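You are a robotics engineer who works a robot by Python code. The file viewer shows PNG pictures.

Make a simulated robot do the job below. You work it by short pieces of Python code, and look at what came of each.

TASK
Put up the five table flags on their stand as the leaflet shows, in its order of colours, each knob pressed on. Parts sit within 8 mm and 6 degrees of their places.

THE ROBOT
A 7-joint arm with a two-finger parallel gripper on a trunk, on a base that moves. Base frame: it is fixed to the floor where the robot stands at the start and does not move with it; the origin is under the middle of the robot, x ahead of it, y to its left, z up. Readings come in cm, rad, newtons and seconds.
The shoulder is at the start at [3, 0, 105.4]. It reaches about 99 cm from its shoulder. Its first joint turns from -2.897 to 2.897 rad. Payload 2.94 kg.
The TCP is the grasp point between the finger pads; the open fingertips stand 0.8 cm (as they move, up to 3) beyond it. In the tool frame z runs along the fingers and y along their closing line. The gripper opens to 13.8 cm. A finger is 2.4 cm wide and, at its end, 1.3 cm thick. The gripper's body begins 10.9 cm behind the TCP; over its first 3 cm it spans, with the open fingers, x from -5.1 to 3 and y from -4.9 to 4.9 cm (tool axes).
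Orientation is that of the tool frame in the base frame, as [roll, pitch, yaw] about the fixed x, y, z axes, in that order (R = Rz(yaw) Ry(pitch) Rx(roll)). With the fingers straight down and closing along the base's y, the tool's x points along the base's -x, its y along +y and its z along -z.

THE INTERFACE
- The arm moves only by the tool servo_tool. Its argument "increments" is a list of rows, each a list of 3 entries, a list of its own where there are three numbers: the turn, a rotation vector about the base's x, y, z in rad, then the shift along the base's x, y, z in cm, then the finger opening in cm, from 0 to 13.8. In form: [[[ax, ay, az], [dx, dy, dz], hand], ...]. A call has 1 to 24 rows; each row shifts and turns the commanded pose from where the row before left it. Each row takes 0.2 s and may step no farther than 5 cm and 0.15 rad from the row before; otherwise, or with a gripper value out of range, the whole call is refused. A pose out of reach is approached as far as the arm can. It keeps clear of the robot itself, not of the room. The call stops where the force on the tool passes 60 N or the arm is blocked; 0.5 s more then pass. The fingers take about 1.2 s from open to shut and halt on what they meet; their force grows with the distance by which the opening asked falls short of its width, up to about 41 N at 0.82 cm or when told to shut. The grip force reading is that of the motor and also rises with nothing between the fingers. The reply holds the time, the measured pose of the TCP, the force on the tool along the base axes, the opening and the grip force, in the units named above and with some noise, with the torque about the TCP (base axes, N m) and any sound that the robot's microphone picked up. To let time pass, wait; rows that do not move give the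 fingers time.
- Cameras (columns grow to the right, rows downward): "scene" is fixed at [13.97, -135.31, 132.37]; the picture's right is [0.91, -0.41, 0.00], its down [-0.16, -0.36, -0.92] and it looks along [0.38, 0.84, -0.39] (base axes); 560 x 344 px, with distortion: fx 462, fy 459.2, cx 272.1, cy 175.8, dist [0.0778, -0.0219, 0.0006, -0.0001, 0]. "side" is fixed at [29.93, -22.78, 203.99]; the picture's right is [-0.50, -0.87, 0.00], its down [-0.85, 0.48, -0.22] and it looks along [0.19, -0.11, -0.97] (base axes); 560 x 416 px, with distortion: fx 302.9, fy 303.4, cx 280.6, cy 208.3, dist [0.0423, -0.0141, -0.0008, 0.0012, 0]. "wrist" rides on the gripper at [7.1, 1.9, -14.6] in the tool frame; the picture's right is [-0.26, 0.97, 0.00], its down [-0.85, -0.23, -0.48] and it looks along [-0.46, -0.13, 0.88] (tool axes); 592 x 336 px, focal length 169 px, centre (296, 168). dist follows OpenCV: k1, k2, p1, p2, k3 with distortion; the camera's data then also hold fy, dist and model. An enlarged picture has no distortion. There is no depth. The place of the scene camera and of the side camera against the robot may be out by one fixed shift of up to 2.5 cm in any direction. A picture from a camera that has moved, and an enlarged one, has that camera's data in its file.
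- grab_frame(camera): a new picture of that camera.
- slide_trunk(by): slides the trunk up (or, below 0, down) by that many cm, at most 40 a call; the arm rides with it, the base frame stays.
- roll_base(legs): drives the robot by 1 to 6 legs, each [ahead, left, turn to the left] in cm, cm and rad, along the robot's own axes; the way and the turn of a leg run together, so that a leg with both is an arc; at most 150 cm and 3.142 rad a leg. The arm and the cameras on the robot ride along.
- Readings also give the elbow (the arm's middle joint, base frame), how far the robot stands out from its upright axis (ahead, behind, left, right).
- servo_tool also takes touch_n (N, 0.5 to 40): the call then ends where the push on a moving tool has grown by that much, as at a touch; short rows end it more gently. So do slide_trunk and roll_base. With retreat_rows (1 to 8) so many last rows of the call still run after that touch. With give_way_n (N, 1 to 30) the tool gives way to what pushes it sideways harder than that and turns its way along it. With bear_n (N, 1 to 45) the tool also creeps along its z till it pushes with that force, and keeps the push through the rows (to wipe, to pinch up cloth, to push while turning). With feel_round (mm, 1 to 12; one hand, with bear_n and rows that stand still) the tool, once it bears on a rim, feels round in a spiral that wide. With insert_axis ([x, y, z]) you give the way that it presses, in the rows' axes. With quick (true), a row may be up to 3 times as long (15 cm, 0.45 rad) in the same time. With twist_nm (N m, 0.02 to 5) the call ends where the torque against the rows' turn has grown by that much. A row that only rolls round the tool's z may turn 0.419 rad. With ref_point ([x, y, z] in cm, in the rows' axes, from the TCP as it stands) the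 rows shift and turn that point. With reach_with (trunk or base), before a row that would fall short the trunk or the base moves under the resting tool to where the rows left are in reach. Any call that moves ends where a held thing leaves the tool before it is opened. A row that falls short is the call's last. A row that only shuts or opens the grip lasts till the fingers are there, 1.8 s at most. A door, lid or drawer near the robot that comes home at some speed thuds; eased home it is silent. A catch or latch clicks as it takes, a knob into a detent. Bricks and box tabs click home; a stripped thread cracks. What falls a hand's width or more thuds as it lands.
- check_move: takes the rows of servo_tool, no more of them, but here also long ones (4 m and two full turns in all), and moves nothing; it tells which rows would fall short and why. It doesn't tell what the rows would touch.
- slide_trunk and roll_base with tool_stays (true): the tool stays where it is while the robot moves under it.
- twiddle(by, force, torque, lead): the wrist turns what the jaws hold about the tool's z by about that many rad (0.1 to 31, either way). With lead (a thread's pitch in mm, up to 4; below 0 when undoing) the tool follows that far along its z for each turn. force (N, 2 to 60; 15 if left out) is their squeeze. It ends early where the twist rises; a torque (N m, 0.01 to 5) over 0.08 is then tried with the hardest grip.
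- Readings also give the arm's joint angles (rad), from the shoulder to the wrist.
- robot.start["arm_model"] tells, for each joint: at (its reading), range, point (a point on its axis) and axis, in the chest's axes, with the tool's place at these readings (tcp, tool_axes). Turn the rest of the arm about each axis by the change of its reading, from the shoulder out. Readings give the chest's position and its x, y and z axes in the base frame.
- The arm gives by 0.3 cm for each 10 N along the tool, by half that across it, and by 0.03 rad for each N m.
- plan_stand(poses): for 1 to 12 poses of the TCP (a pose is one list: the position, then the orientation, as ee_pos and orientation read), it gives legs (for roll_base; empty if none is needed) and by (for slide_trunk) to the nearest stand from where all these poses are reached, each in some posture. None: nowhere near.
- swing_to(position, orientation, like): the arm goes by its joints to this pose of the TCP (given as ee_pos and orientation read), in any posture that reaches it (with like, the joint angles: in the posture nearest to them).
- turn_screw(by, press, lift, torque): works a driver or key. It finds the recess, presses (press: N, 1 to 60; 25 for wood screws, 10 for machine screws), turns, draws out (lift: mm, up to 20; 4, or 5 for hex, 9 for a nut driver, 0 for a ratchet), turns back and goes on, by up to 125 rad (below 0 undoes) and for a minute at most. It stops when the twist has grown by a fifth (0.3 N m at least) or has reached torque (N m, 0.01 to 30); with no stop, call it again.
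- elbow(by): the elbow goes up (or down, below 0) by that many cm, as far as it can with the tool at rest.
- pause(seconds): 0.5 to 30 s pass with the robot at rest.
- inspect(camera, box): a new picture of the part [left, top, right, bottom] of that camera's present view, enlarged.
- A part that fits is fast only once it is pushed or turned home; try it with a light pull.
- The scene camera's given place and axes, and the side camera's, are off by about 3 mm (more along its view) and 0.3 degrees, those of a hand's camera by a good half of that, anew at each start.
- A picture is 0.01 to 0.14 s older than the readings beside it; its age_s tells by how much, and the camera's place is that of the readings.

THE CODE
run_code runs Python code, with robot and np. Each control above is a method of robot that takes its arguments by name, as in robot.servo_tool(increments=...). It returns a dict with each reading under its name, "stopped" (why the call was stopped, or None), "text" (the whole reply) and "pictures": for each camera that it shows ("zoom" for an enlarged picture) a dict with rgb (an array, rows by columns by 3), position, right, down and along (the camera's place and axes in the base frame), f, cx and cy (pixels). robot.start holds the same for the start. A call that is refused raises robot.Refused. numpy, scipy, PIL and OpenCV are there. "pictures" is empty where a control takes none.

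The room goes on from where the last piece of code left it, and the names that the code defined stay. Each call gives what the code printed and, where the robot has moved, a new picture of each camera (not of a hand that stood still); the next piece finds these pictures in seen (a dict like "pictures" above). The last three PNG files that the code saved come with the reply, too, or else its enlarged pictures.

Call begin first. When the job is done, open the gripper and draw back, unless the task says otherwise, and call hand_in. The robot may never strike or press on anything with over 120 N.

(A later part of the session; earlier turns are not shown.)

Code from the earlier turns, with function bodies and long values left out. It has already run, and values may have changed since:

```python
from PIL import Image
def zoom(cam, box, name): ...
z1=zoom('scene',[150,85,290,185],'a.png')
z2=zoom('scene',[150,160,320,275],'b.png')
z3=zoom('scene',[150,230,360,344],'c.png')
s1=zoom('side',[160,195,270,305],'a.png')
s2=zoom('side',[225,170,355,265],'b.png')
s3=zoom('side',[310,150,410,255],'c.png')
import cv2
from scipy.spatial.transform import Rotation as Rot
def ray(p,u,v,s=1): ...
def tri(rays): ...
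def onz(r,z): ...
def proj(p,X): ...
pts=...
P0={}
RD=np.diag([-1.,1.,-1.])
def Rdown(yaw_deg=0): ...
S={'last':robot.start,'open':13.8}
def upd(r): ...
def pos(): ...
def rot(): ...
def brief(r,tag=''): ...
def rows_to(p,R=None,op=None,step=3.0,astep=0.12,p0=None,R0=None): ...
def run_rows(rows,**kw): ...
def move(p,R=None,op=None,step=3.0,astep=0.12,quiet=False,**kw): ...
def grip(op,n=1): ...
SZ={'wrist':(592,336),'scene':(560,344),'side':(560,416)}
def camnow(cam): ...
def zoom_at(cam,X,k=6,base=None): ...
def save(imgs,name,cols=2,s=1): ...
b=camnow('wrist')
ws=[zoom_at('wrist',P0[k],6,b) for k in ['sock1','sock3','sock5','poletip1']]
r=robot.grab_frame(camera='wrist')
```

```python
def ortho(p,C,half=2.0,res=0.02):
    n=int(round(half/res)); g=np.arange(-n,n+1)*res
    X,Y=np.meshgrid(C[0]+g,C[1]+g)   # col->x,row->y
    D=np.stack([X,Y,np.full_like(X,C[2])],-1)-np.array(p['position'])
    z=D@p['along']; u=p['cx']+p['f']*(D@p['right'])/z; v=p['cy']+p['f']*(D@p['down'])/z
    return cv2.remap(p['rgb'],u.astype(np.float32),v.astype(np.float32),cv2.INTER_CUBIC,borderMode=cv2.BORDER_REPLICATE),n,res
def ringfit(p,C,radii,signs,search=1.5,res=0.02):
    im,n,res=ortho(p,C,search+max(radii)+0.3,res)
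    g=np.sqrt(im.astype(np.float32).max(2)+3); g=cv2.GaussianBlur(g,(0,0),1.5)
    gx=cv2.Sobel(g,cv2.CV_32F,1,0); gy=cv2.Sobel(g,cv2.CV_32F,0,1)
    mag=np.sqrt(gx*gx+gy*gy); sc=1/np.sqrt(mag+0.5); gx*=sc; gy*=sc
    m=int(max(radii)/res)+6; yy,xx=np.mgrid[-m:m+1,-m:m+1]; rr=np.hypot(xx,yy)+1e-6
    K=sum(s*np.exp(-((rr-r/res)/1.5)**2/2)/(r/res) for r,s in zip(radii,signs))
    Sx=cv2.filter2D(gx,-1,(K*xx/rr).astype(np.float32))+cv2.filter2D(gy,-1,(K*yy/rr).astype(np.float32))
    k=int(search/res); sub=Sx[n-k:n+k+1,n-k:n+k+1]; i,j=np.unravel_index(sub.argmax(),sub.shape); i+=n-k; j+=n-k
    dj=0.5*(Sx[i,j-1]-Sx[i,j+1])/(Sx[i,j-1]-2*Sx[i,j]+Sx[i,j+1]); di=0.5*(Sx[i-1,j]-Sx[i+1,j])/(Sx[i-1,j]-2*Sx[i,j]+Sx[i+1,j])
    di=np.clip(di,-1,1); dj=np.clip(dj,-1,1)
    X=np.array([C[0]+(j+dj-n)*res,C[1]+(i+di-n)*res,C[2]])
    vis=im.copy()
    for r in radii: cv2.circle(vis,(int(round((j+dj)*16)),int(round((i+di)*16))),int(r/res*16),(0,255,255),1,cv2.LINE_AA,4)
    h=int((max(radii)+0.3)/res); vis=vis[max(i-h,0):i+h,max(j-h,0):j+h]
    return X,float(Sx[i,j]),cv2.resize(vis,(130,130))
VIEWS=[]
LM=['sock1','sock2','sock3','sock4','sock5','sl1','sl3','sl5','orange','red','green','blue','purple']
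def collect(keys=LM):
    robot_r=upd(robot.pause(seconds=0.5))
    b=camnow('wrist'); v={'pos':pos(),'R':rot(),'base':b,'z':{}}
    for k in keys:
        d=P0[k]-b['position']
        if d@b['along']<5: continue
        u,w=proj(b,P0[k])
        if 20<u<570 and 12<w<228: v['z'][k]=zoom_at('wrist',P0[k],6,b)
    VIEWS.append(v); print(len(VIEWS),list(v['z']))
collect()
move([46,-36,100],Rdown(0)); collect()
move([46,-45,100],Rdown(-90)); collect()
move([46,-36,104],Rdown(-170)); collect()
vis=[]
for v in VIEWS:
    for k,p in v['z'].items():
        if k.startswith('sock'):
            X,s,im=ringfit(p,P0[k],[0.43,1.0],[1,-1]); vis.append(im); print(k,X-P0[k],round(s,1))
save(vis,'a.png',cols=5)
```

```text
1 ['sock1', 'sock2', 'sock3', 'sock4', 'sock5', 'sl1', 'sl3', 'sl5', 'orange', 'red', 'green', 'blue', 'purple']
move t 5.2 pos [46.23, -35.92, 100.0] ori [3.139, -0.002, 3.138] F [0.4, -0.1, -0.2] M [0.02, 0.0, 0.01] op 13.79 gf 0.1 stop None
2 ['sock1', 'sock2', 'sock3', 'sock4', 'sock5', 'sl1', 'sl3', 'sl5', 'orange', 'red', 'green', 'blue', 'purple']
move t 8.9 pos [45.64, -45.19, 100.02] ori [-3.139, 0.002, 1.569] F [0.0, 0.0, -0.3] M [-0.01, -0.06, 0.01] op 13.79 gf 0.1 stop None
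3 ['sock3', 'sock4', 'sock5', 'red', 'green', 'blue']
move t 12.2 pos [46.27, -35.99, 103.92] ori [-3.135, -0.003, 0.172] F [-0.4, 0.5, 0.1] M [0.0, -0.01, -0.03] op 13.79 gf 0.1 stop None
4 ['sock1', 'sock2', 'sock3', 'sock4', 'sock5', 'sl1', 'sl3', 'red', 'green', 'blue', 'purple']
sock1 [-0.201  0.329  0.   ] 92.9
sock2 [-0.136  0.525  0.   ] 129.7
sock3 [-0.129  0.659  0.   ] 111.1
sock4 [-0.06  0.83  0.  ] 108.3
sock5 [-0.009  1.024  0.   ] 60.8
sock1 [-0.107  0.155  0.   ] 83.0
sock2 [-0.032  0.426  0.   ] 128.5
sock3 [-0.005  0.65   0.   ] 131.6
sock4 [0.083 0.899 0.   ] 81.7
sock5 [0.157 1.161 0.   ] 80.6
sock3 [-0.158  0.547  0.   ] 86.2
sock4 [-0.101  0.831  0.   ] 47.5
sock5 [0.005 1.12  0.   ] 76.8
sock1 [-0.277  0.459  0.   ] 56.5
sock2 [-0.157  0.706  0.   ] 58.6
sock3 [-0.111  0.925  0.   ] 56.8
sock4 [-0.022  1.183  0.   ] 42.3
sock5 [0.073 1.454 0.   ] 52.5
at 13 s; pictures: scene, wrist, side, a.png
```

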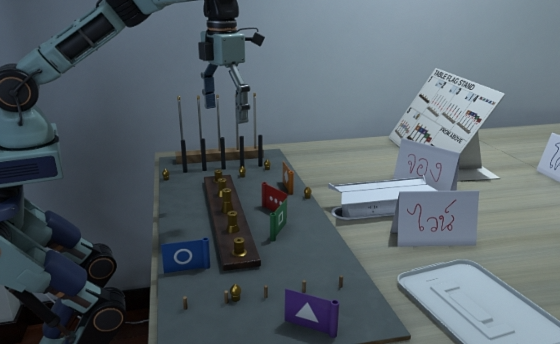

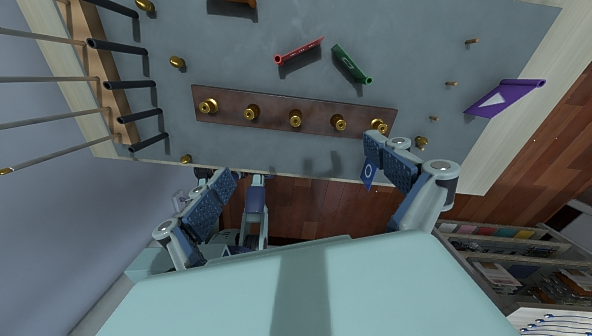

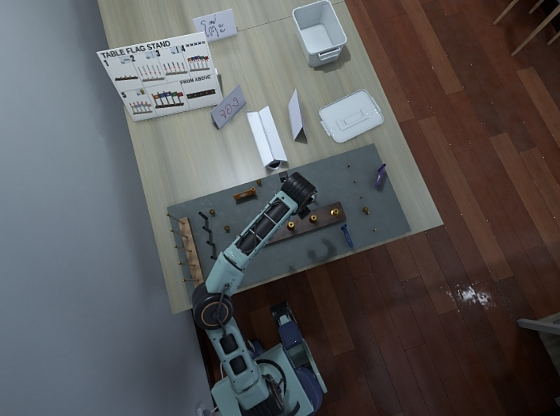

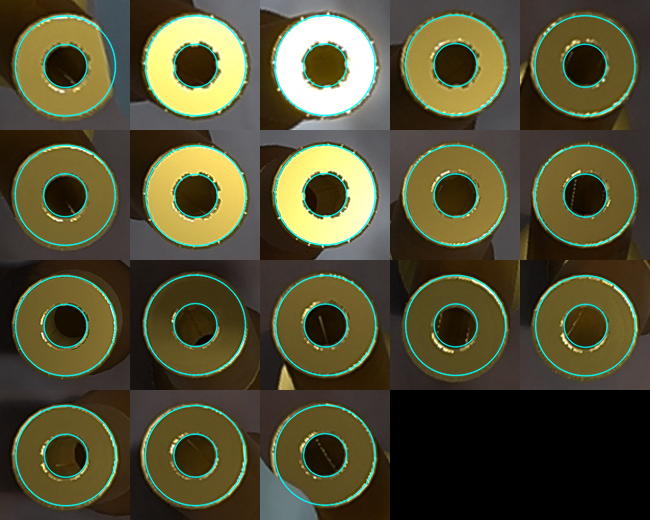

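```python
move([46,-36,112],Rdown(-90),quiet=True)
move([50,-22,112],Rdown(30),quiet=True); collect()
move([52,-14,110],Rdown(0),quiet=True); collect()
move([42,-58,104],Rdown(0),quiet=True); collect()
move([18,-38,112],Rdown(0))
bs=camnow('side'); bc=camnow('scene')
LMall=['sock1','sock2','sock3','sock4','sock5','sl1','sl2','sl3','sl4','sl5','orange','red','green','blue','purple']
FX={'side':{k:zoom_at('side',P0[k],6,bs) for k in LMall},'scene':{k:zoom_at('scene',P0[k],6,bc) for k in LMall}}
def ringpar(k): return ([0.43,1.03],[1,-1]) if k.startswith('sock') else (([0.48,0.7],[1,-0.6]) if k.startswith('sl') else ([0.5,0.75],[1,-0.6]))
OBS=[];vis=[]
for cam in FX:
    for k,p in FX[cam].items():
        X,s,im=ringfit(p,P0[k],*ringpar(k),search=0.4); OBS.append((cam,None,k,p,proj(p,X),s)); vis.append(im)
save(vis,'a.png',cols=10)
vis=[]
for n,v in enumerate(VIEWS):
    for k,p in v['z'].items():
        C=P0[k]+[-0.1,0.8,-0.8]
        X,s,im=ringfit(p,C,*ringpar(k),search=0.7); OBS.append(('wrist',n,k,p,proj(p,X),s)); 
        cv2.putText(im,f'{n}{k} {s:.0f}',(2,12),0,0.4,(255,255,255)); vis.append(im)
save(vis,'b.png',cols=11)
```

```text
5 ['sock1', 'sock2', 'sock3', 'sock4', 'sock5', 'sl1', 'sl3', 'sl5', 'orange', 'red', 'green']
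6 ['sock1', 'sock2', 'sock3', 'sock4', 'sock5', 'sl1', 'sl3', 'sl5', 'orange', 'red', 'green', 'blue', 'purple']
7 ['sock1', 'sock2', 'sock3', 'sock4', 'sock5', 'sl3', 'sl5', 'orange', 'red', 'green', 'blue', 'purple']
move t 28.7 pos [17.98, -37.76, 112.09] ori [3.141, 0.004, 3.138] F [0.2, -0.6, -0.6] M [-0.01, 0.0, 0.02] op 13.79 gf 0.2 stop None
at 29 s; pictures: scene, wrist, side, a.png, b.png
```

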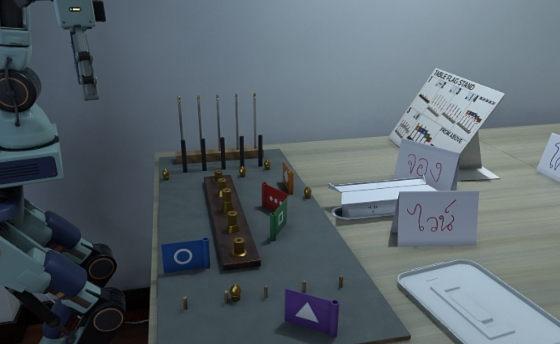

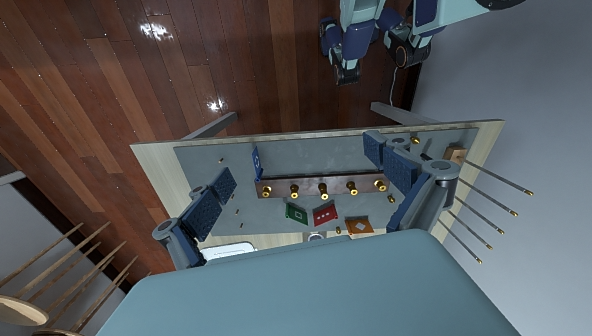

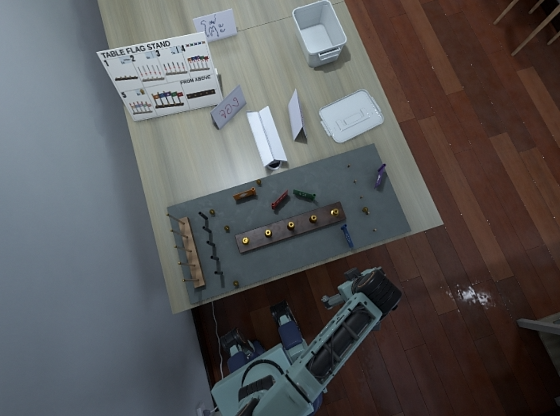

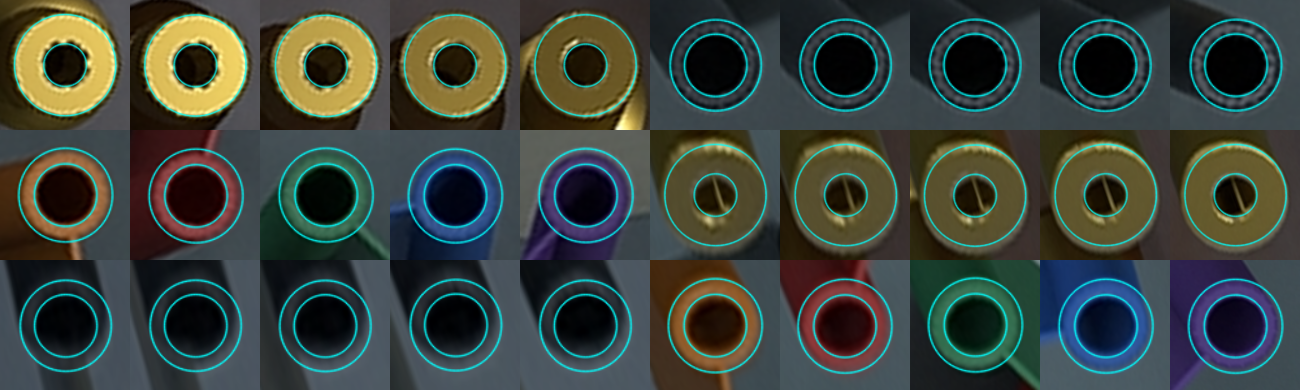

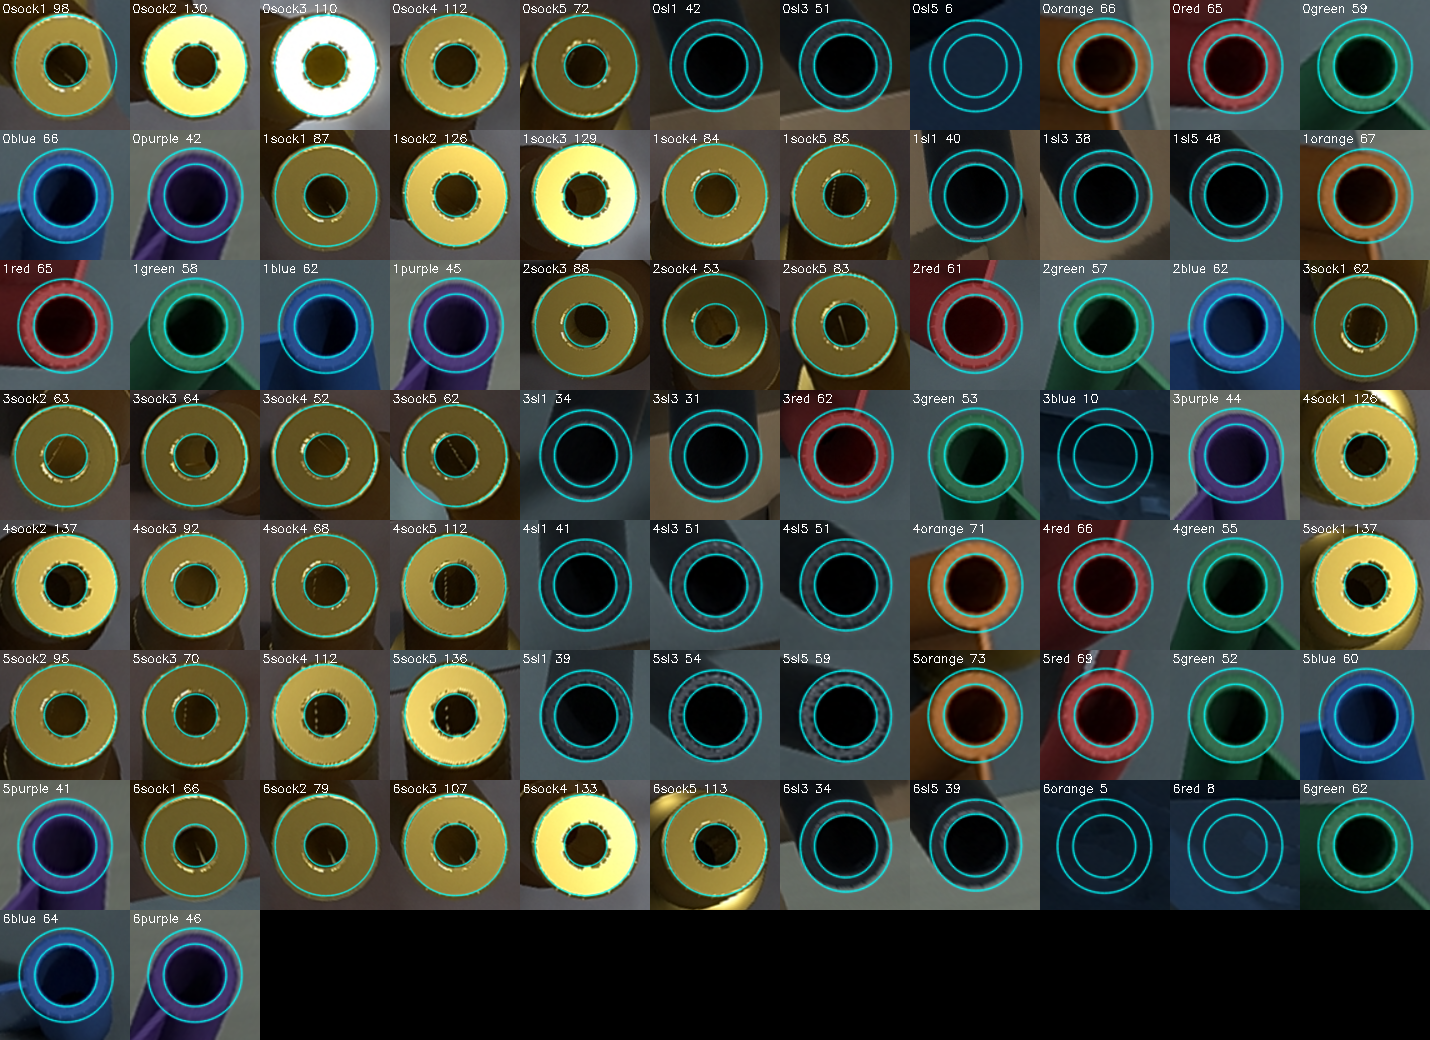

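```python
from scipy.optimize import least_squares
def corr(p,c):
    # c: 3 rot (camera axes), 3 shift (camera axes)
    A=np.array([p['right'],p['down'],p['along']],float).T
    U,_,Vt=np.linalg.svd(A); A=U@Vt
    B=A@Rot.from_rotvec(c[:3]).as_matrix()
    q=dict(p); q['right'],q['down'],q['along']=B.T; q['position']=np.array(p['position'])+A@c[3:6]
    return q
O=[o for o in OBS if o[5]>20 or o[0]!='wrist']
nv=len(VIEWS)
def unpack(x):
    return {'wrist':x[0:6],'scene':x[6:12],'side':x[12:18]},x[18:21],x[21:21+6*nv].reshape(nv,6),dict(zip(LMall,x[21+6*nv:].reshape(-1,3)))
def res(x):
    C,sh,V,L=unpack(x); out=[]
    for cam,n,k,p,uv,s in O:
        c=C[cam]+(V[n] if n is not None else 0)
        q=corr(p,c)
        if cam!='wrist': q['position']=q['position']+sh
        out+=list((proj(q,L[k])-uv)/0.5)
    out+=list(C['wrist'][:3]/0.003)+list(C['wrist'][3:]/0.18)
    for c in('scene','side'): out+=list(C[c][:3]/0.005)+list(C[c][3:]/0.35)
    out+=list(sh/2)+list((V[:,:3]/0.001).ravel())+list((V[:,3:]/0.02).ravel())
    return np.array(out)
x0=np.concatenate([np.zeros(21+6*nv)]+[P0[k]+[-0.1,0.8,-0.8] for k in LMall]); x0[18:21]=[-0.1,0.8,-0.8]
sol=least_squares(res,x0,loss='soft_l1',x_scale='jac')
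CAL,SH,VV,L=unpack(sol.x); rr=res(sol.x)[:2*len(O)]*0.5
print('rms px',rr.std(),np.abs(rr).max()); print(CAL,SH); print(VV*[1000,1000,1000,1,1,1])
cov=np.linalg.inv(sol.jac.T@sol.jac); sd=np.sqrt(np.diag(cov)); print(sd[:21])
for i,k in enumerate(LMall): print(k,L[k],sd[21+6*nv+3*i:][:3])
def fix(p,cam=None):
    cam=cam or p['cam']; q=corr(p,CAL[cam])
    if cam!='wrist': q['position']=q['position']+SH
    q['cam']=cam
    return q
P={}
for k,(a,u,v,b,u2,v2) in pts.items():
    X,e=tri([ray(fix(a,'scene'),u,v,2),ray(fix(b,'side'),u2,v2,2)]);P[k]=X;print(k,X,e)
```

```text
rms px 0.21169729651783142 0.811611755855381
{'wrist': array([ 0.001, -0.001,  0.001,  0.115, -0.201, -0.094]), 'scene': array([ 0.   ,  0.002, -0.003,  0.019, -0.108, -0.235]), 'side': array([ 0.001, -0.002, -0.   , -0.16 ,  0.094,  0.206])} [-0.312  0.545 -0.759]
[[ 0.189  0.84  -0.256  0.007  0.     0.102]
 [ 0.878  0.47  -0.079  0.033 -0.032  0.001]
 [-0.602 -0.403 -0.843 -0.008  0.008 -0.037]
 [-0.126 -0.045  0.436  0.002  0.015 -0.058]
 [ 1.305 -0.626  1.19  -0.027 -0.022 -0.007]
 [-0.29  -0.115 -0.624  0.02   0.005  0.004]
 [-0.788 -0.067  0.548 -0.025  0.006  0.034]]
[0.001 0.001 0.001 0.02  0.115 0.202 0.001 0.001 0.001 0.293 0.294 0.34  0.002 0.002 0.001 0.326 0.304 0.301 0.317 0.32  0.378]
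sock1 [ 49.823 -16.769  80.734] [0.037 0.033 0.237]
sock2 [ 47.854 -26.34   82.126] [0.029 0.026 0.236]
sock3 [ 45.883 -35.918  83.526] [0.025 0.023 0.235]
sock4 [ 43.906 -45.486  82.138] [0.028 0.027 0.236]
sock5 [ 41.935 -55.074  80.738] [0.035 0.036 0.237]
sl1 [43.725 -1.854 86.288] [0.049 0.046 0.237]
sl2 [49.584 -3.064 86.281] [0.055 0.056 0.239]
sl3 [55.449 -4.276 86.293] [0.05  0.044 0.237]
sl4 [61.303 -5.487 86.315] [0.059 0.057 0.239]
sl5 [67.159 -6.694 86.305] [0.059 0.047 0.238]
orange [ 66.73  -29.753  82.576] [0.042 0.037 0.238]
red [ 56.939 -33.721  82.563] [0.03  0.029 0.236]
green [ 51.927 -50.412  82.587] [0.031 0.033 0.236]
blue [ 34.856 -54.74   82.559] [0.038 0.036 0.236]
purple [ 48.554 -82.619  82.567] [0.062 0.071 0.238]
poletip1 [45.48   6.837 97.693] [0.01, 0.01]
poletip2 [51.319  5.644 97.724] [0.03, 0.03]
poletip3 [57.206  4.432 97.711] [0.04, 0.04]
poletip4 [63.071  3.27  97.694] [0.06, 0.06]
poletip5 [68.922  2.083 97.699] [0.03, 0.03]
polebase3 [57.211  4.553 78.758] [0.02, 0.02]
polebase4 [63.126  3.317 78.773] [0.01, 0.01]
polebase5 [68.979  2.077 78.806] [0.0, 0.0]
sl1 [43.71  -1.832 86.228] [0.01, 0.01]
sl2 [49.558 -3.049 86.236] [0.01, 0.01]
sl3 [55.436 -4.245 86.242] [0.0, 0.0]
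sl4 [61.3   -5.448 86.256] [0.01, 0.01]
sl5 [67.172 -6.669 86.234] [0.01, 0.01]
sock1 [ 49.82  -16.749  80.795] [0.01, 0.01]
sock2 [ 47.815 -26.359  82.21 ] [0.0, 0.0]
sock3 [ 45.881 -35.898  83.576] [0.02, 0.02]
sock4 [ 43.907 -45.466  82.165] [0.01, 0.01]
sock5 [ 41.929 -55.058  80.783] [0.03, 0.03]
orange [ 66.753 -29.744  82.612] [0.02, 0.02]
orangeE [ 68.227 -21.142  82.574] [0.02, 0.02]
red [ 56.902 -33.72   82.604] [0.0, 0.0]
redE [ 59.361 -42.131  82.589] [0.03, 0.03]
green [ 51.963 -50.385  82.571] [0.03, 0.03]
greenE [ 58.17  -44.325  82.558] [0.02, 0.02]
blue [ 34.857 -54.699  82.58 ] [0.01, 0.01]
blueE [ 26.266 -52.971  82.472] [0.0, 0.0]
purple [ 48.546 -82.621  82.567] [0.01, 0.01]
purpleE [ 42.596 -76.212  82.572] [0.04, 0.04]
purpleEb [ 42.622 -76.217  75.746] [0.04, 0.04]
knobA [37.033 -5.445 79.206] [0.03, 0.03]
knobB [ 58.752 -12.491  79.228] [0.01, 0.01]
knobC [ 67.965 -10.248  79.175] [0.05, 0.05]
knobD [ 69.807 -33.801  79.235] [0.06, 0.06]
knobE [ 36.757 -66.998  79.173] [0.05, 0.05]
peg1 [ 27.483 -65.739  78.266] [0.01, 0.01]
peg2 [ 34.827 -67.202  78.222] [0.01, 0.01]
peg3 [ 42.158 -68.683  78.186] [0.04, 0.04]
peg4 [ 49.501 -70.211  78.237] [0.01, 0.01]
peg5 [ 56.792 -71.758  78.246] [0.05, 0.05]
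matc [79.898  5.845 75.704] [0.04, 0.04]
matc2 [38.924 14.292 75.699] [0.03, 0.03]
standc [ 44.899 -59.515  77.687] [0.02, 0.02]
standc2 [ 37.316 -57.925  77.672] [0.01, 0.01]
standc3 [ 46.756 -12.324  77.689] [0.0, 0.0]
standc4 [ 54.283 -13.832  77.619] [0.05, 0.05]
at 29 s; pictures: none, as the robot has not moved
```

```python
def zb(cam,box):
    p=robot.inspect(camera=cam,box=[float(b) for b in box])['pictures']['zoom']; p['cam']=cam; return fix(p)
la=zb('side',[90,25,230,130]); lb=zb('scene',[380,60,510,170])
TL,e1=tri([ray(la,32,109),ray(lb,250,26)]); TR,e2=tri([ray(la,455,27),ray(lb,463,107)]); BL,e3=tri([ray(la,177,379),ray(lb,109,245)])
print(TL,TR,BL,e1,e2,e3)
ex=(TR-TL)/np.linalg.norm(TR-TL); ey=BL-TL; print(np.linalg.norm(TR-TL),np.linalg.norm(ey),np.degrees(np.arccos(ex@ey/np.linalg.norm(ey)))); ey-=ex*(ex@ey); ey/=np.linalg.norm(ey)
def planeview(p,O,ex,ey,x0,x1,y0,y1,res):
    X,Y=np.meshgrid(np.arange(x0,x1,res),np.arange(y0,y1,res))
    D=O+X[...,None]*ex+Y[...,None]*ey-np.array(p['position'])
    z=D@p['along']; u=p['cx']+p['f']*(D@p['right'])/z; v=p['cy']+p['f']*(D@p['down'])/z
    return cv2.remap(p['rgb'],u.astype(np.float32),v.astype(np.float32),cv2.INTER_CUBIC)
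Wd=np.linalg.norm(TR-TL); Hd=np.linalg.norm(BL-TL)
save([planeview(la,TL,ex,ey,0,Wd,0,Hd,0.04)],'a.png')
lc=zb('side',[170,72,226,112])
FA=planeview(lc,TL,ex,ey,Wd*0.62,Wd,Hd*0.65,Hd*0.9,0.0125)
save([FA],'b.png'); print(FA.shape)
```

```text
[138.1    -2.473 101.38 ] [126.556 -42.674 101.305] [124.198   1.732  74.814] [0.14, 0.14] [0.16, 0.16] [0.02, 0.02]
41.82536113577209 30.277298543770616 90.29726700614553
(606, 1272, 3)
at 29 s; pictures: a.png, b.png
```

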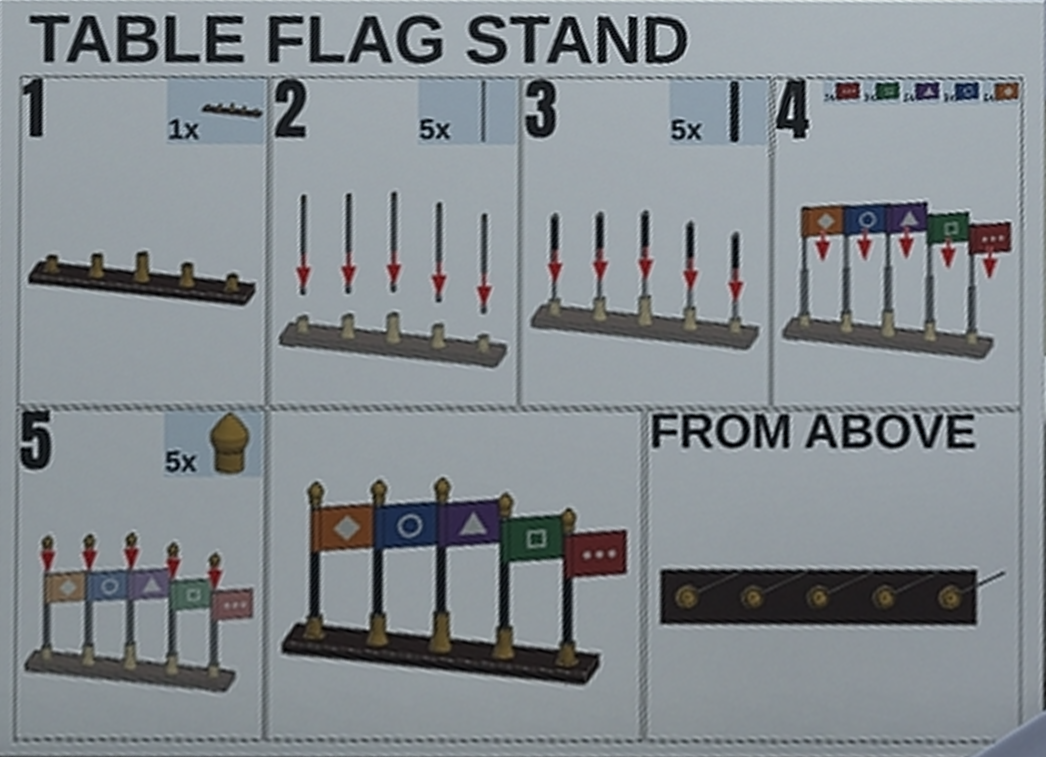

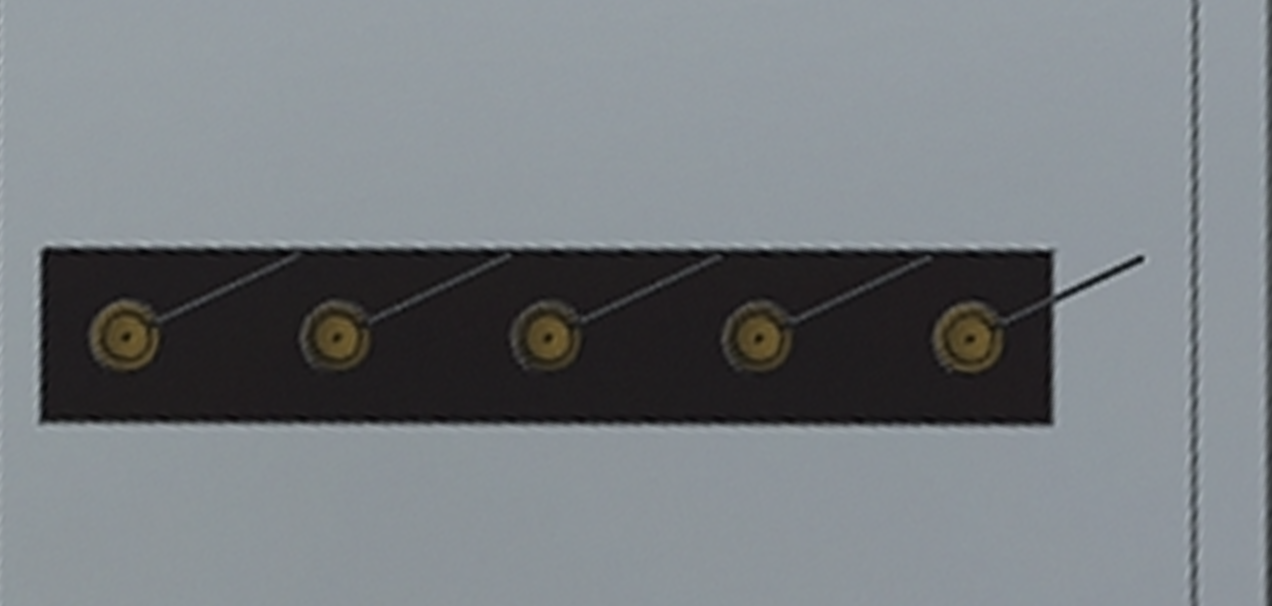

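```python
def settle(p,R,tol=0.04,atol=0.003,n=4):
    for i in range(n):
        e=np.array(p)-pos(); w=Rot.from_matrix(R@rot().T).as_rotvec()
        if np.linalg.norm(e)<tol and np.linalg.norm(w)<atol: break
        r=run_rows([[w.tolist(),e.tolist(),S['open']]]); brief(r,' settle')
        if r['stopped']: break
move([36,-42,102],Rdown(-101.6),op=3.0)
settle([36,-42,102],Rdown(-101.6))
ims=[]
for op in (3.0,0.8):
    grip(op)
    a=fix(zoom_at('scene',pos()+[0,0,2],4)); w=fix(zoom_at('wrist',pos()+[0,0,-1],3))
    for p in (a,w):
        im=p['rgb'].copy()
        for dz in range(-4,12):
            u,v=proj(p,pos()+rot()@[0,0,-dz]); cv2.circle(im,(int(round(u)),int(round(v))),2,(255,0,0) if dz==0 else (255,255,0),-1)
        ims.append(im)
save(ims,'a.png')
for i in range(4): brief(upd(robot.pause(seconds=0.5)))
```

```text
move t 32.2 pos [35.93, -42.04, 101.87] ori [-3.138, -0.005, 1.372] F [-1.2, 0.6, -0.7] M [-0.01, -0.05, 0.0] op 3.0 gf 0.0 stop None
 settle t 32.7 pos [36.0, -42.09, 102.21] ori [3.137, 0.004, 1.371] F [-0.2, -0.2, -0.2] M [-0.02, 0.01, 0.0] op 3.0 gf 0.0 stop None
 settle t 33.2 pos [35.98, -41.88, 102.05] ori [-3.135, 0.003, 1.363] F [-0.4, 0.5, -1.2] M [0.02, 0.0, -0.01] op 3.0 gf 0.0 stop None
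 settle t 33.9 pos [36.04, -42.08, 102.01] ori [3.137, -0.006, 1.372] F [0.4, 1.0, 0.2] M [0.0, 0.03, 0.01] op 3.0 gf 0.0 stop None
 settle t 34.3 pos [35.99, -41.96, 101.95] ori [-3.14, 0.001, 1.373] F [0.1, 0.5, 0.0] M [0.0, 0.05, 0.03] op 3.0 gf 0.0 stop None
grip t 34.6 pos [35.97, -41.97, 101.96] ori [-3.138, 0.001, 1.373] F [0.5, 0.0, -0.1] M [-0.01, 0.01, 0.01] op 3.0 gf 0.0 stop None
grip t 35.3 pos [35.97, -41.97, 101.96] ori [-3.138, 0.001, 1.373] F [0.1, 0.4, -0.2] M [-0.01, -0.02, 0.02] op 0.85 gf 0.1 stop None
 t 35.8 pos [35.97, -41.97, 101.96] ori [-3.138, 0.001, 1.373] F [0.5, -0.5, -0.2] M [-0.01, 0.0, 0.0] op 0.85 gf 0.3 stop None
 t 36.3 pos [35.97, -41.97, 101.96] ori [-3.138, 0.001, 1.373] F [-0.1, -0.3, -0.7] M [-0.01, 0.0, 0.01] op 0.85 gf 0.5 stop None
 t 36.8 pos [35.97, -41.97, 101.96] ori [-3.138, 0.001, 1.373] F [0.7, -0.9, -0.1] M [0.02, 0.04, -0.02] op 0.85 gf 0.1 stop None
 t 37.4 pos [35.97, -41.97, 101.96] ori [-3.138, 0.001, 1.373] F [-0.5, 0.3, 0.4] M [0.0, -0.01, -0.01] op 0.85 gf 0.3 stop None
at 37 s; pictures: scene, wrist, side, a.png
```

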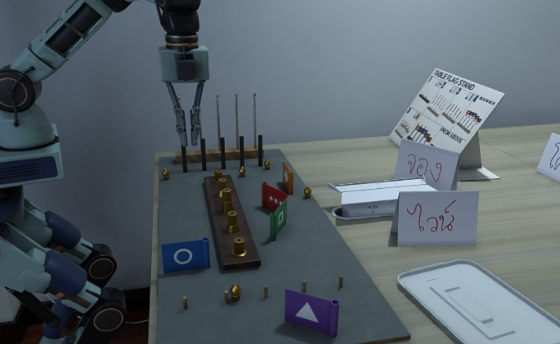

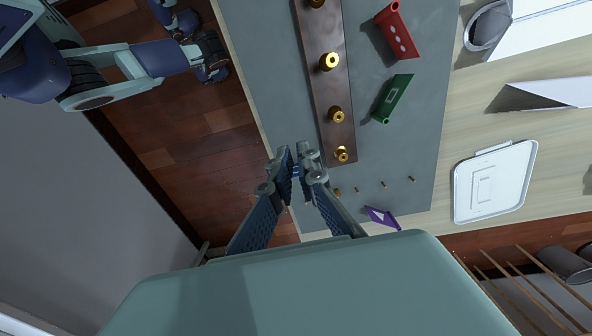

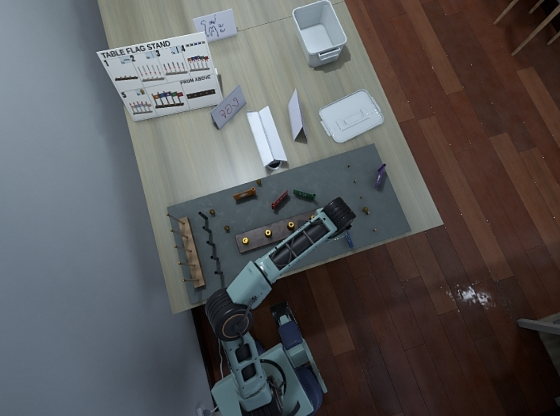

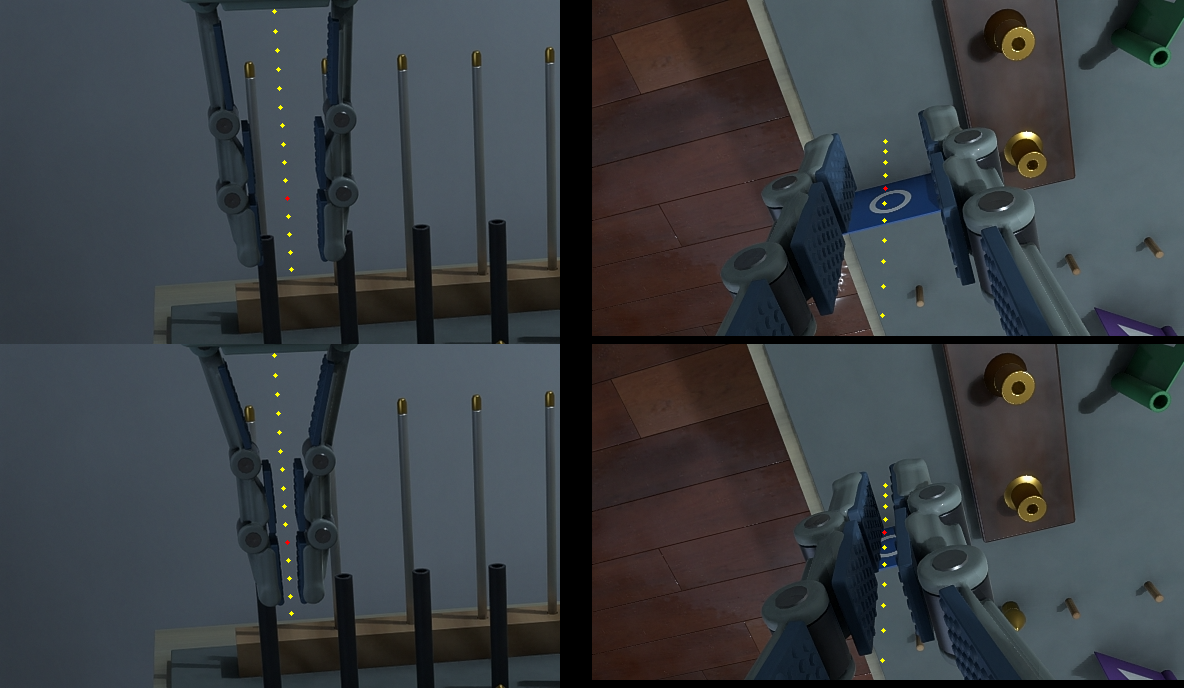

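```python
Rt=Rdown(-101.6)
def err(): return (Rot.from_matrix(rot()@Rt.T).as_rotvec()*1000).round(1)
print(pos(),err())
for d in [[0,0,-0.5]]*4+[[0,0,0.5]]*4+[[0.1,0,0]]*3+[[-0.1,0,0]]*3+[[0,0.1,0]]*3+[[0,-0.1,0]]*3:
    r=run_rows([[[0,0,0],d,0.8]]); a=(pos(),err()); r=run_rows([[[0,0,0],[0,0,0],0.8]]*2); print(d,*a,pos(),err(),r['joint angles'])
print(S['last']['text'])
```

```text
[ 35.97 -41.97 101.96] [-0.3  3.7  4.7]
[0, 0, -0.5] [ 36.03 -41.92 101.25] [-2.2  4.1  4.7] [ 36.02 -41.92 101.22] [-0.3  3.7  4.7] [0.161, 0.815, -1.297, 1.422, 0.775, 1.477, 0.335]
[0, 0, -0.5] [ 36.03 -42.09 100.76] [-0.3  3.7  4.7] [ 36.06 -42.12 100.79] [-0.3  3.7  4.7] [0.162, 0.819, -1.292, 1.429, 0.778, 1.466, 0.333]
[0, 0, -0.5] [ 35.96 -41.94 100.48] [-0.3  3.7  4.7] [ 35.97 -41.94 100.48] [-0.3  3.7  4.7] [0.161, 0.822, -1.286, 1.436, 0.782, 1.457, 0.332]
[0, 0, -0.5] [ 35.78 -41.93 100.05] [-2.6  2.2  4.7] [ 35.77 -41.91 100.04] [-0.3  3.7  4.7] [0.159, 0.824, -1.283, 1.45, 0.784, 1.445, 0.326]
[0, 0, 0.5] [ 36.03 -41.95 100.5 ] [-0.3  3.7  4.7] [ 36.03 -41.97 100.5 ] [-0.3  3.7  4.7] [0.161, 0.819, -1.286, 1.442, 0.778, 1.454, 0.33]
[0, 0, 0.5] [ 36.   -42.   100.98] [-2.6  2.2  4.7] [ 35.99 -41.99 100.98] [-0.3  3.7  4.7] [0.161, 0.813, -1.288, 1.431, 0.773, 1.464, 0.335]
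[0, 0, 0.5] [ 35.98 -42.01 101.5 ] [-2.6  2.2  4.7] [ 35.97 -42.01 101.48] [-0.3  3.7  4.7] [0.162, 0.808, -1.29, 1.422, 0.768, 1.475, 0.34]
[0, 0, 0.5] [ 35.87 -41.93 101.84] [-0.3  3.7  4.7] [ 35.99 -41.89 101.88] [-0.3  3.7  4.7] [0.164, 0.803, -1.292, 1.412, 0.763, 1.485, 0.344]
[0.1, 0, 0] [ 36.02 -41.93 101.76] [-0.3  3.7  4.7] [ 36.01 -41.93 101.77] [-0.3  3.7  4.7] [0.166, 0.805, -1.29, 1.41, 0.764, 1.484, 0.346]
[0.1, 0, 0] [ 36.17 -42.01 101.97] [-0.3  3.7  4.7] [ 36.17 -42.01 101.97] [-0.3  3.7  4.7] [0.164, 0.806, -1.29, 1.408, 0.764, 1.484, 0.347]
[0.1, 0, 0] [ 36.26 -42.06 101.92] [-0.3  3.7  4.7] [ 36.26 -42.06 101.92] [-0.3  3.7  4.7] [0.168, 0.808, -1.286, 1.401, 0.766, 1.487, 0.351]
[-0.1, 0, 0] [ 36.25 -42.02 101.94] [-0.7  1.8  4.7] [ 36.26 -42.02 101.94] [-0.3  3.7  4.7] [0.164, 0.806, -1.288, 1.407, 0.764, 1.485, 0.349]
[-0.1, 0, 0] [ 35.97 -42.01 101.89] [-0.3  3.7  4.7] [ 35.97 -42.01 101.89] [-0.3  3.7  4.7] [0.166, 0.805, -1.288, 1.408, 0.763, 1.484, 0.347]
[-0.1, 0, 0] [ 35.99 -41.94 102.02] [-0.3  3.7  4.7] [ 35.99 -41.94 102.02] [-0.3  3.7  4.7] [0.164, 0.803, -1.29, 1.412, 0.761, 1.482, 0.346]
[0, 0.1, 0] [ 36.03 -42.04 101.95] [-0.3  3.7  4.7] [ 36.02 -42.05 101.96] [-0.3  3.7  4.7] [0.161, 0.803, -1.29, 1.414, 0.761, 1.482, 0.346]
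[0, 0.1, 0] [ 35.93 -41.72 101.84] [-2.6  2.2  4.7] [ 35.92 -41.73 101.84] [-0.3  3.7  4.7] [0.157, 0.799, -1.292, 1.421, 0.759, 1.48, 0.346]
[0, 0.1, 0] [ 36.18 -41.52 101.86] [-2.2  4.1  4.7] [ 36.11 -41.67 101.85] [-0.3  3.7  4.7] [0.152, 0.798, -1.292, 1.424, 0.759, 1.477, 0.347]
[0, -0.1, 0] [ 35.96 -41.8  101.88] [-0.3  3.7  4.7] [ 35.98 -41.78 101.87] [-0.3  3.7  4.7] [0.155, 0.799, -1.292, 1.422, 0.759, 1.478, 0.346]
[0, -0.1, 0] [ 35.98 -41.98 101.99] [-0.3  3.7  4.7] [ 36.   -41.97 101.99] [-0.3  3.7  4.7] [0.159, 0.799, -1.29, 1.417, 0.757, 1.48, 0.346]
[0, -0.1, 0] [ 36.07 -41.79 101.83] [-0.3  3.7  4.7] [ 36.07 -41.79 101.83] [-0.3  3.7  4.7] [0.161, 0.801, -1.29, 1.414, 0.759, 1.482, 0.347]
t: 58.1
ee_pos: [36.07, -41.79, 101.83]
orientation: [-3.138, 0.001, 1.373]
force: [-0.2, -0.2, 0.5]
mean force: [0.26, 0.01, 0.13]
moment: [-0.01, 0.03, 0.01]
opening: 0.84
finger_force: 0.2
joint angles: [0.161, 0.801, -1.29, 1.414, 0.759, 1.482, 0.347]
elbow: [28.78, -7.4, 129.82]
joints allow a turn about the tool's z of: [2.793, -3.665]
trunk travel left (down, up): [-27.4, 17.9]
robot x, y, heading: [-0.15, -0.16, -0.001]
stands out: [41.6, 28.3, 28.3, 47.2]
chest position: [0.03, -0.04, 105.27]
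chest axes: [[1.0, 0.0, 0.0], [0.0, 1.0, 0.0], [0.0, 0.0, 1.0]]
at 58 s; pictures: scene, wrist, side
```

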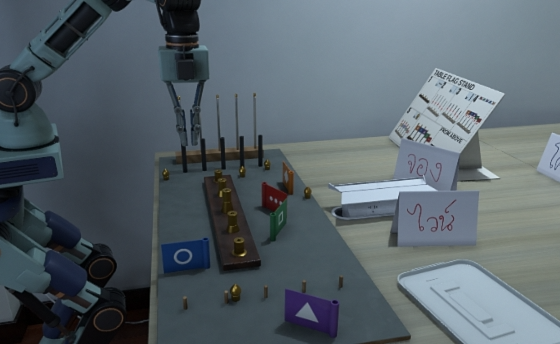

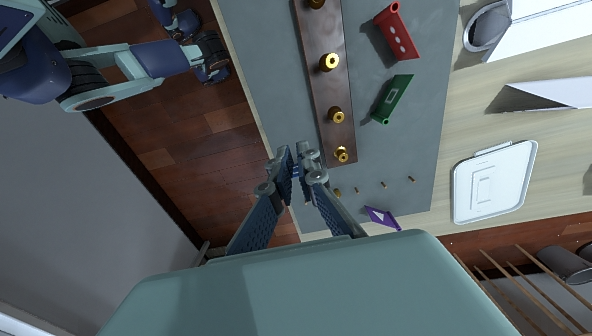

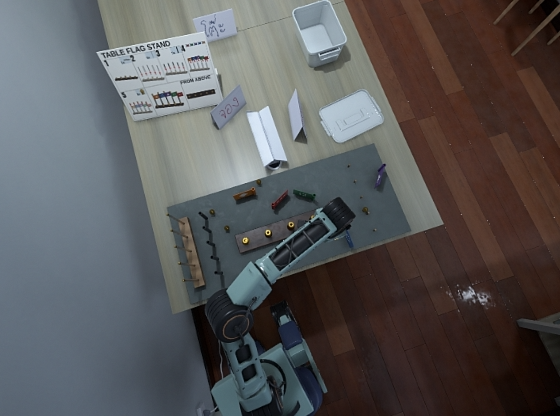

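```python
def ringpar(k): return ([0.43,1.03],[1,-1]) if k.startswith('sock') else (([0.48,0.68],[1,-0.6]) if k.startswith('sl') else ([0.5,0.72],[1,-0.6]))
cum=np.zeros(3)
for d in [[0,0,0],[0.1,0,0],[0.1,0,0],[-0.1,0,0],[-0.1,0,0],[0,0.1,0],[0,0.1,0],[0,-0.1,0],[0,-0.1,0],[0,0,0.1],[0,0,-0.1]]:
    r=run_rows([[[0,0,0],d,0.8]]+[[[0,0,0],[0,0,0],0.8]]*2); cum+=d
    b=camnow('wrist'); w=fix(zoom_at('wrist',L['sock4'],6,b))
    X,s,im=ringfit(w,L['sock4'],*ringpar('sock4'),search=0.6)
    print('cmd',cum,'read',pos()-[36,-42,102],'camoff',rot().T@(b['position']-pos()),'sock err',(X-L['sock4'])[:2], 'chest',r['chest position'])
```

```text
cmd [0. 0. 0.] read [ 0.07  0.21 -0.17] camoff [  6.966   1.903 -14.734] sock err [-0.08   0.056] chest [0.03, -0.04, 105.27]
cmd [0.1 0.  0. ] read [ 0.07  0.21 -0.17] camoff [  6.966   1.903 -14.734] sock err [-0.08   0.057] chest [0.03, -0.04, 105.27]
cmd [0.2 0.  0. ] read [ 0.12 -0.01 -0.07] camoff [  7.103   2.132 -14.535] sock err [0.047 0.008] chest [0.03, -0.04, 105.27]
cmd [0.1 0.  0. ] read [ 0.08 -0.01  0.  ] camoff [  7.041   1.914 -14.618] sock err [-0.168 -0.081] chest [0.03, -0.04, 105.27]
cmd [0. 0. 0.] read [-0.08  0.14  0.05] camoff [  7.076   2.039 -14.589] sock err [-0.094  0.08 ] chest [0.03, -0.04, 105.27]
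cmd [0.  0.1 0. ] read [-0.05  0.04 -0.1 ] camoff [  7.219   2.098 -14.605] sock err [0.043 0.078] chest [0.03, -0.04, 105.27]
cmd [0.  0.2 0. ] read [ 0.01  0.3  -0.07] camoff [  6.945   1.994 -14.578] sock err [-0.064  0.074] chest [0.03, -0.04, 105.27]
cmd [0.  0.1 0. ] read [ 0.01  0.29 -0.07] camoff [  6.972   1.984 -14.564] sock err [-0.069  0.07 ] chest [0.03, -0.04, 105.27]
cmd [0. 0. 0.] read [-0.07  0.08 -0.16] camoff [  7.099   2.061 -14.585] sock err [0.005 0.046] chest [0.03, -0.04, 105.27]
cmd [0.  0.  0.1] read [ 0.    0.14 -0.11] camoff [  7.072   1.872 -14.764] sock err [-0.087  0.05 ] chest [0.03, -0.04, 105.27]
cmd [0. 0. 0.] read [-0.03  0.05 -0.25] camoff [  7.223   1.964 -14.884] sock err [-0.01   0.183] chest [0.03, -0.04, 105.27]
at 66 s; pictures: scene, wrist, side, 249_zoom.png, 252_zoom.png, 255_zoom.png
```

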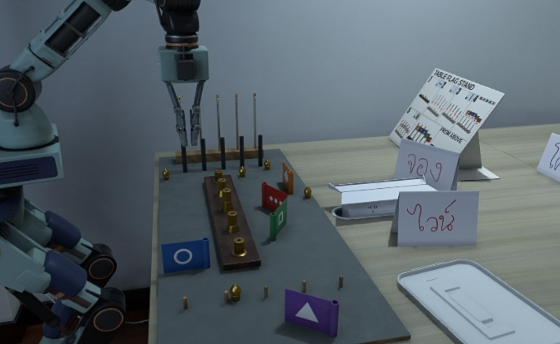

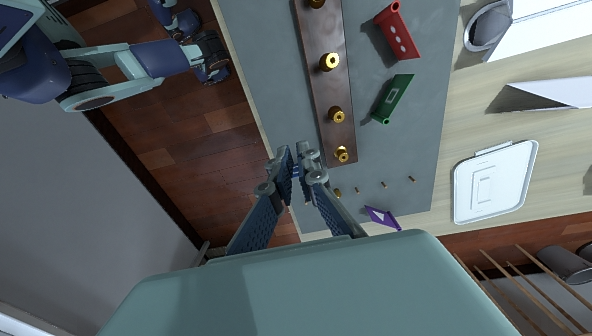

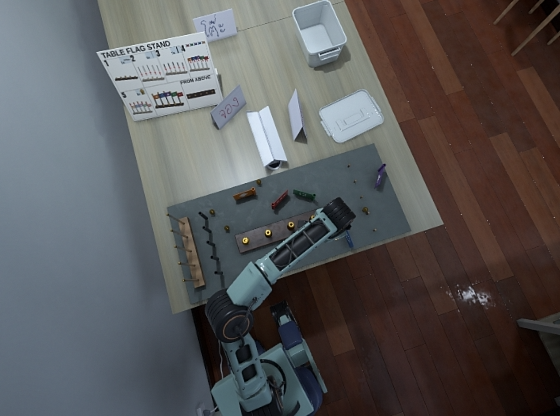

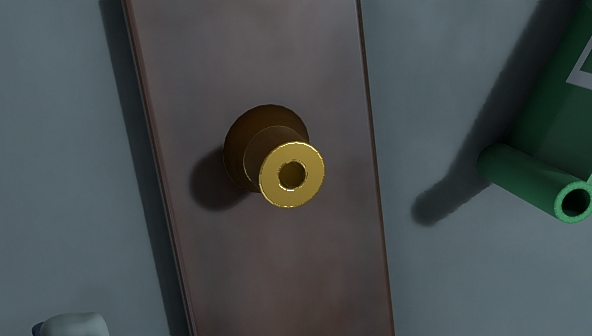

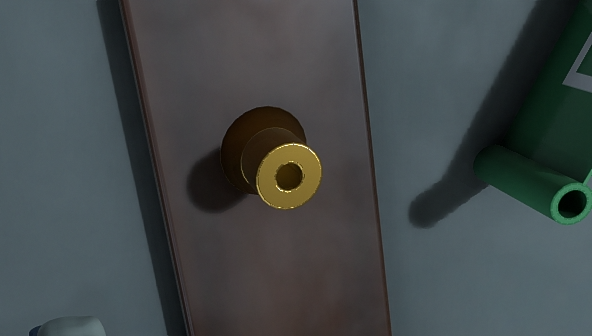

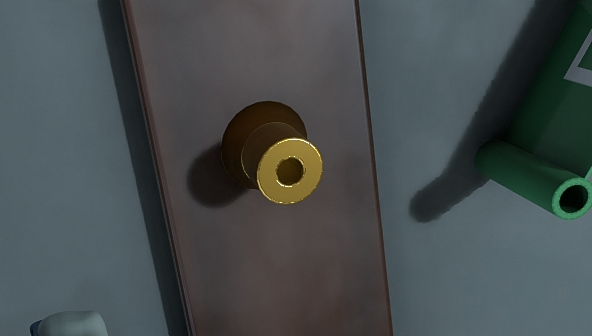

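```python
b=camnow('wrist'); w0=fix(zoom_at('wrist',L['sock4'],6,b))
cum=np.zeros(3)
for d in [[0,0,0],[0.1,0,0],[0.1,0,0],[-0.1,0,0],[-0.1,0,0],[0,0.1,0],[0,0.1,0],[0,-0.1,0],[0,-0.1,0],[0.05,0,0],[0.05,0,0],[0,0,5],[0,0,-5],[3,3,0],[-3,-3,0]]:
    r=run_rows([[[0,0,0],d,0.8]]); cum+=d
    w=zoom_at('wrist',L['sock4'],6,b); q=dict(w0); q['rgb']=w['rgb']
    X,s,im=ringfit(q,L['sock4'],*ringpar('sock4'),search=0.6)
    print('cmd',cum,'read',pos()-[36,-42,102],'true move',-(X-L['sock4'])[:2])
save([w],'a.png')
```

```text
cmd [0. 0. 0.] read [-0.03  0.05 -0.25] true move [ 0.001 -0.178]
cmd [0.1 0.  0. ] read [ 0.14 -0.02 -0.04] true move [ 0.088 -0.218]
cmd [0.2 0.  0. ] read [ 0.27  0.13 -0.12] true move [ 0.227 -0.16 ]
cmd [0.1 0.  0. ] read [-0.01  0.16 -0.14] true move [ 0.088 -0.217]
cmd [0. 0. 0.] read [-0.01  0.16 -0.13] true move [ 0.091 -0.218]
cmd [0.  0.1 0. ] read [-0.06  0.23 -0.04] true move [ 0.066 -0.073]
cmd [0.  0.2 0. ] read [ 0.15  0.23 -0.17] true move [0.106 0.043]
cmd [0.  0.1 0. ] read [ 0.03  0.15 -0.17] true move [ 0.025 -0.121]
cmd [0. 0. 0.] read [ 0.04  0.15 -0.18] true move [ 0.024 -0.115]
cmd [0.05 0.   0.  ] read [ 0.03  0.02 -0.05] true move [ 0.059 -0.253]
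cmd [0.1 0.  0. ] read [ 0.04  0.03 -0.04] true move [ 0.072 -0.238]
cmd [0.1 0.  5. ] read [-0.13  0.07  4.9 ] true move [ 0.418 -0.256]
cmd [0.1 0.  0. ] read [-0.22 -0.02 -0.16] true move [-0.079 -0.264]
cmd [3.1 3.  0. ] read [ 3.07  2.88 -0.07] true move [0.502 0.204]
cmd [0.1 0.  0. ] read [ 0.08  0.05 -0.22] true move [ 0.161 -0.19 ]
at 74 s; pictures: scene, wrist, side, a.png
```

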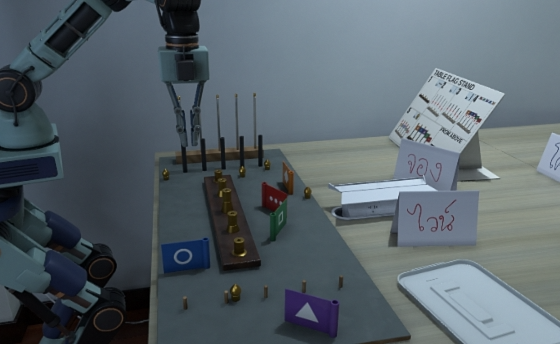

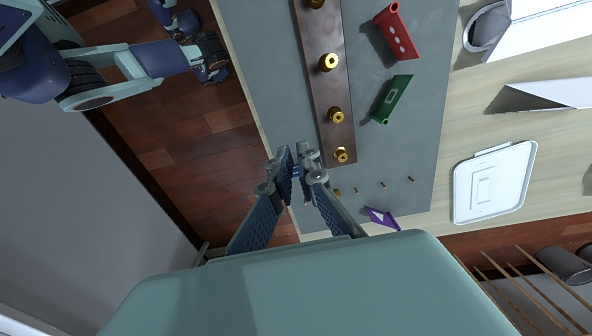

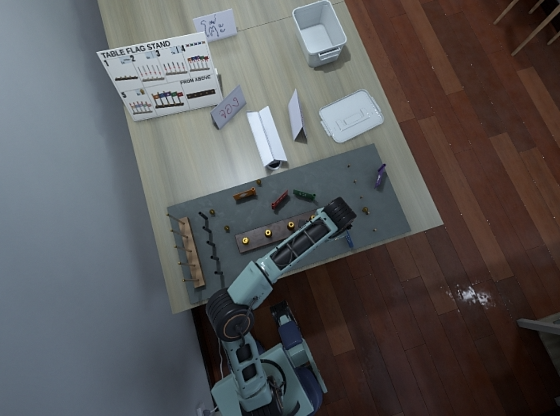

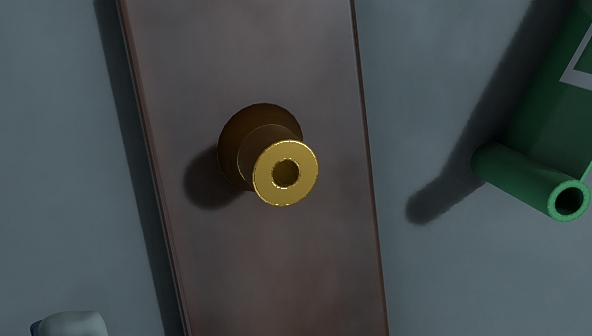

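```python
a=zb('scene',[0,130,260,344]); b_=zb('side',[150,250,380,416])
save([a,b_],'a.png')
w=camnow('wrist'); save([w],'b.png',s=2)
def pose(p,yaw): return [list(map(float,p)),Rot.from_matrix(Rdown(yaw)).as_euler('xyz').tolist()]
sets={'poles':[pose([68.9,2.1,92],-11.6),pose([68.9,2.1,107],-11.6),pose([45.5,6.8,92],-11.6),pose([41.9,-55,113],-11.6),pose([49.8,-16.8,95],-11.6)],
'flags':[pose([48.5,-82.6,83],-11.6),pose([48.5,-82.6,110],-11.6),pose([45.9,-36,112],-11.6)],
'knobD':[pose([69.8,-33.8,80],-11.6),pose([69.8,-33.8,105],-11.6),pose([45.9,-36,110],-11.6)]}
for k,v in sets.items():
    try: print(k,robot.plan_stand(poses=v)['text'])
    except Exception as e: print(k,e)
```

```text
poles a pose must be a list of 6 entries
flags a pose must be a list of 6 entries
knobD a pose must be a list of 6 entries
at 74 s; pictures: a.png, b.png
```

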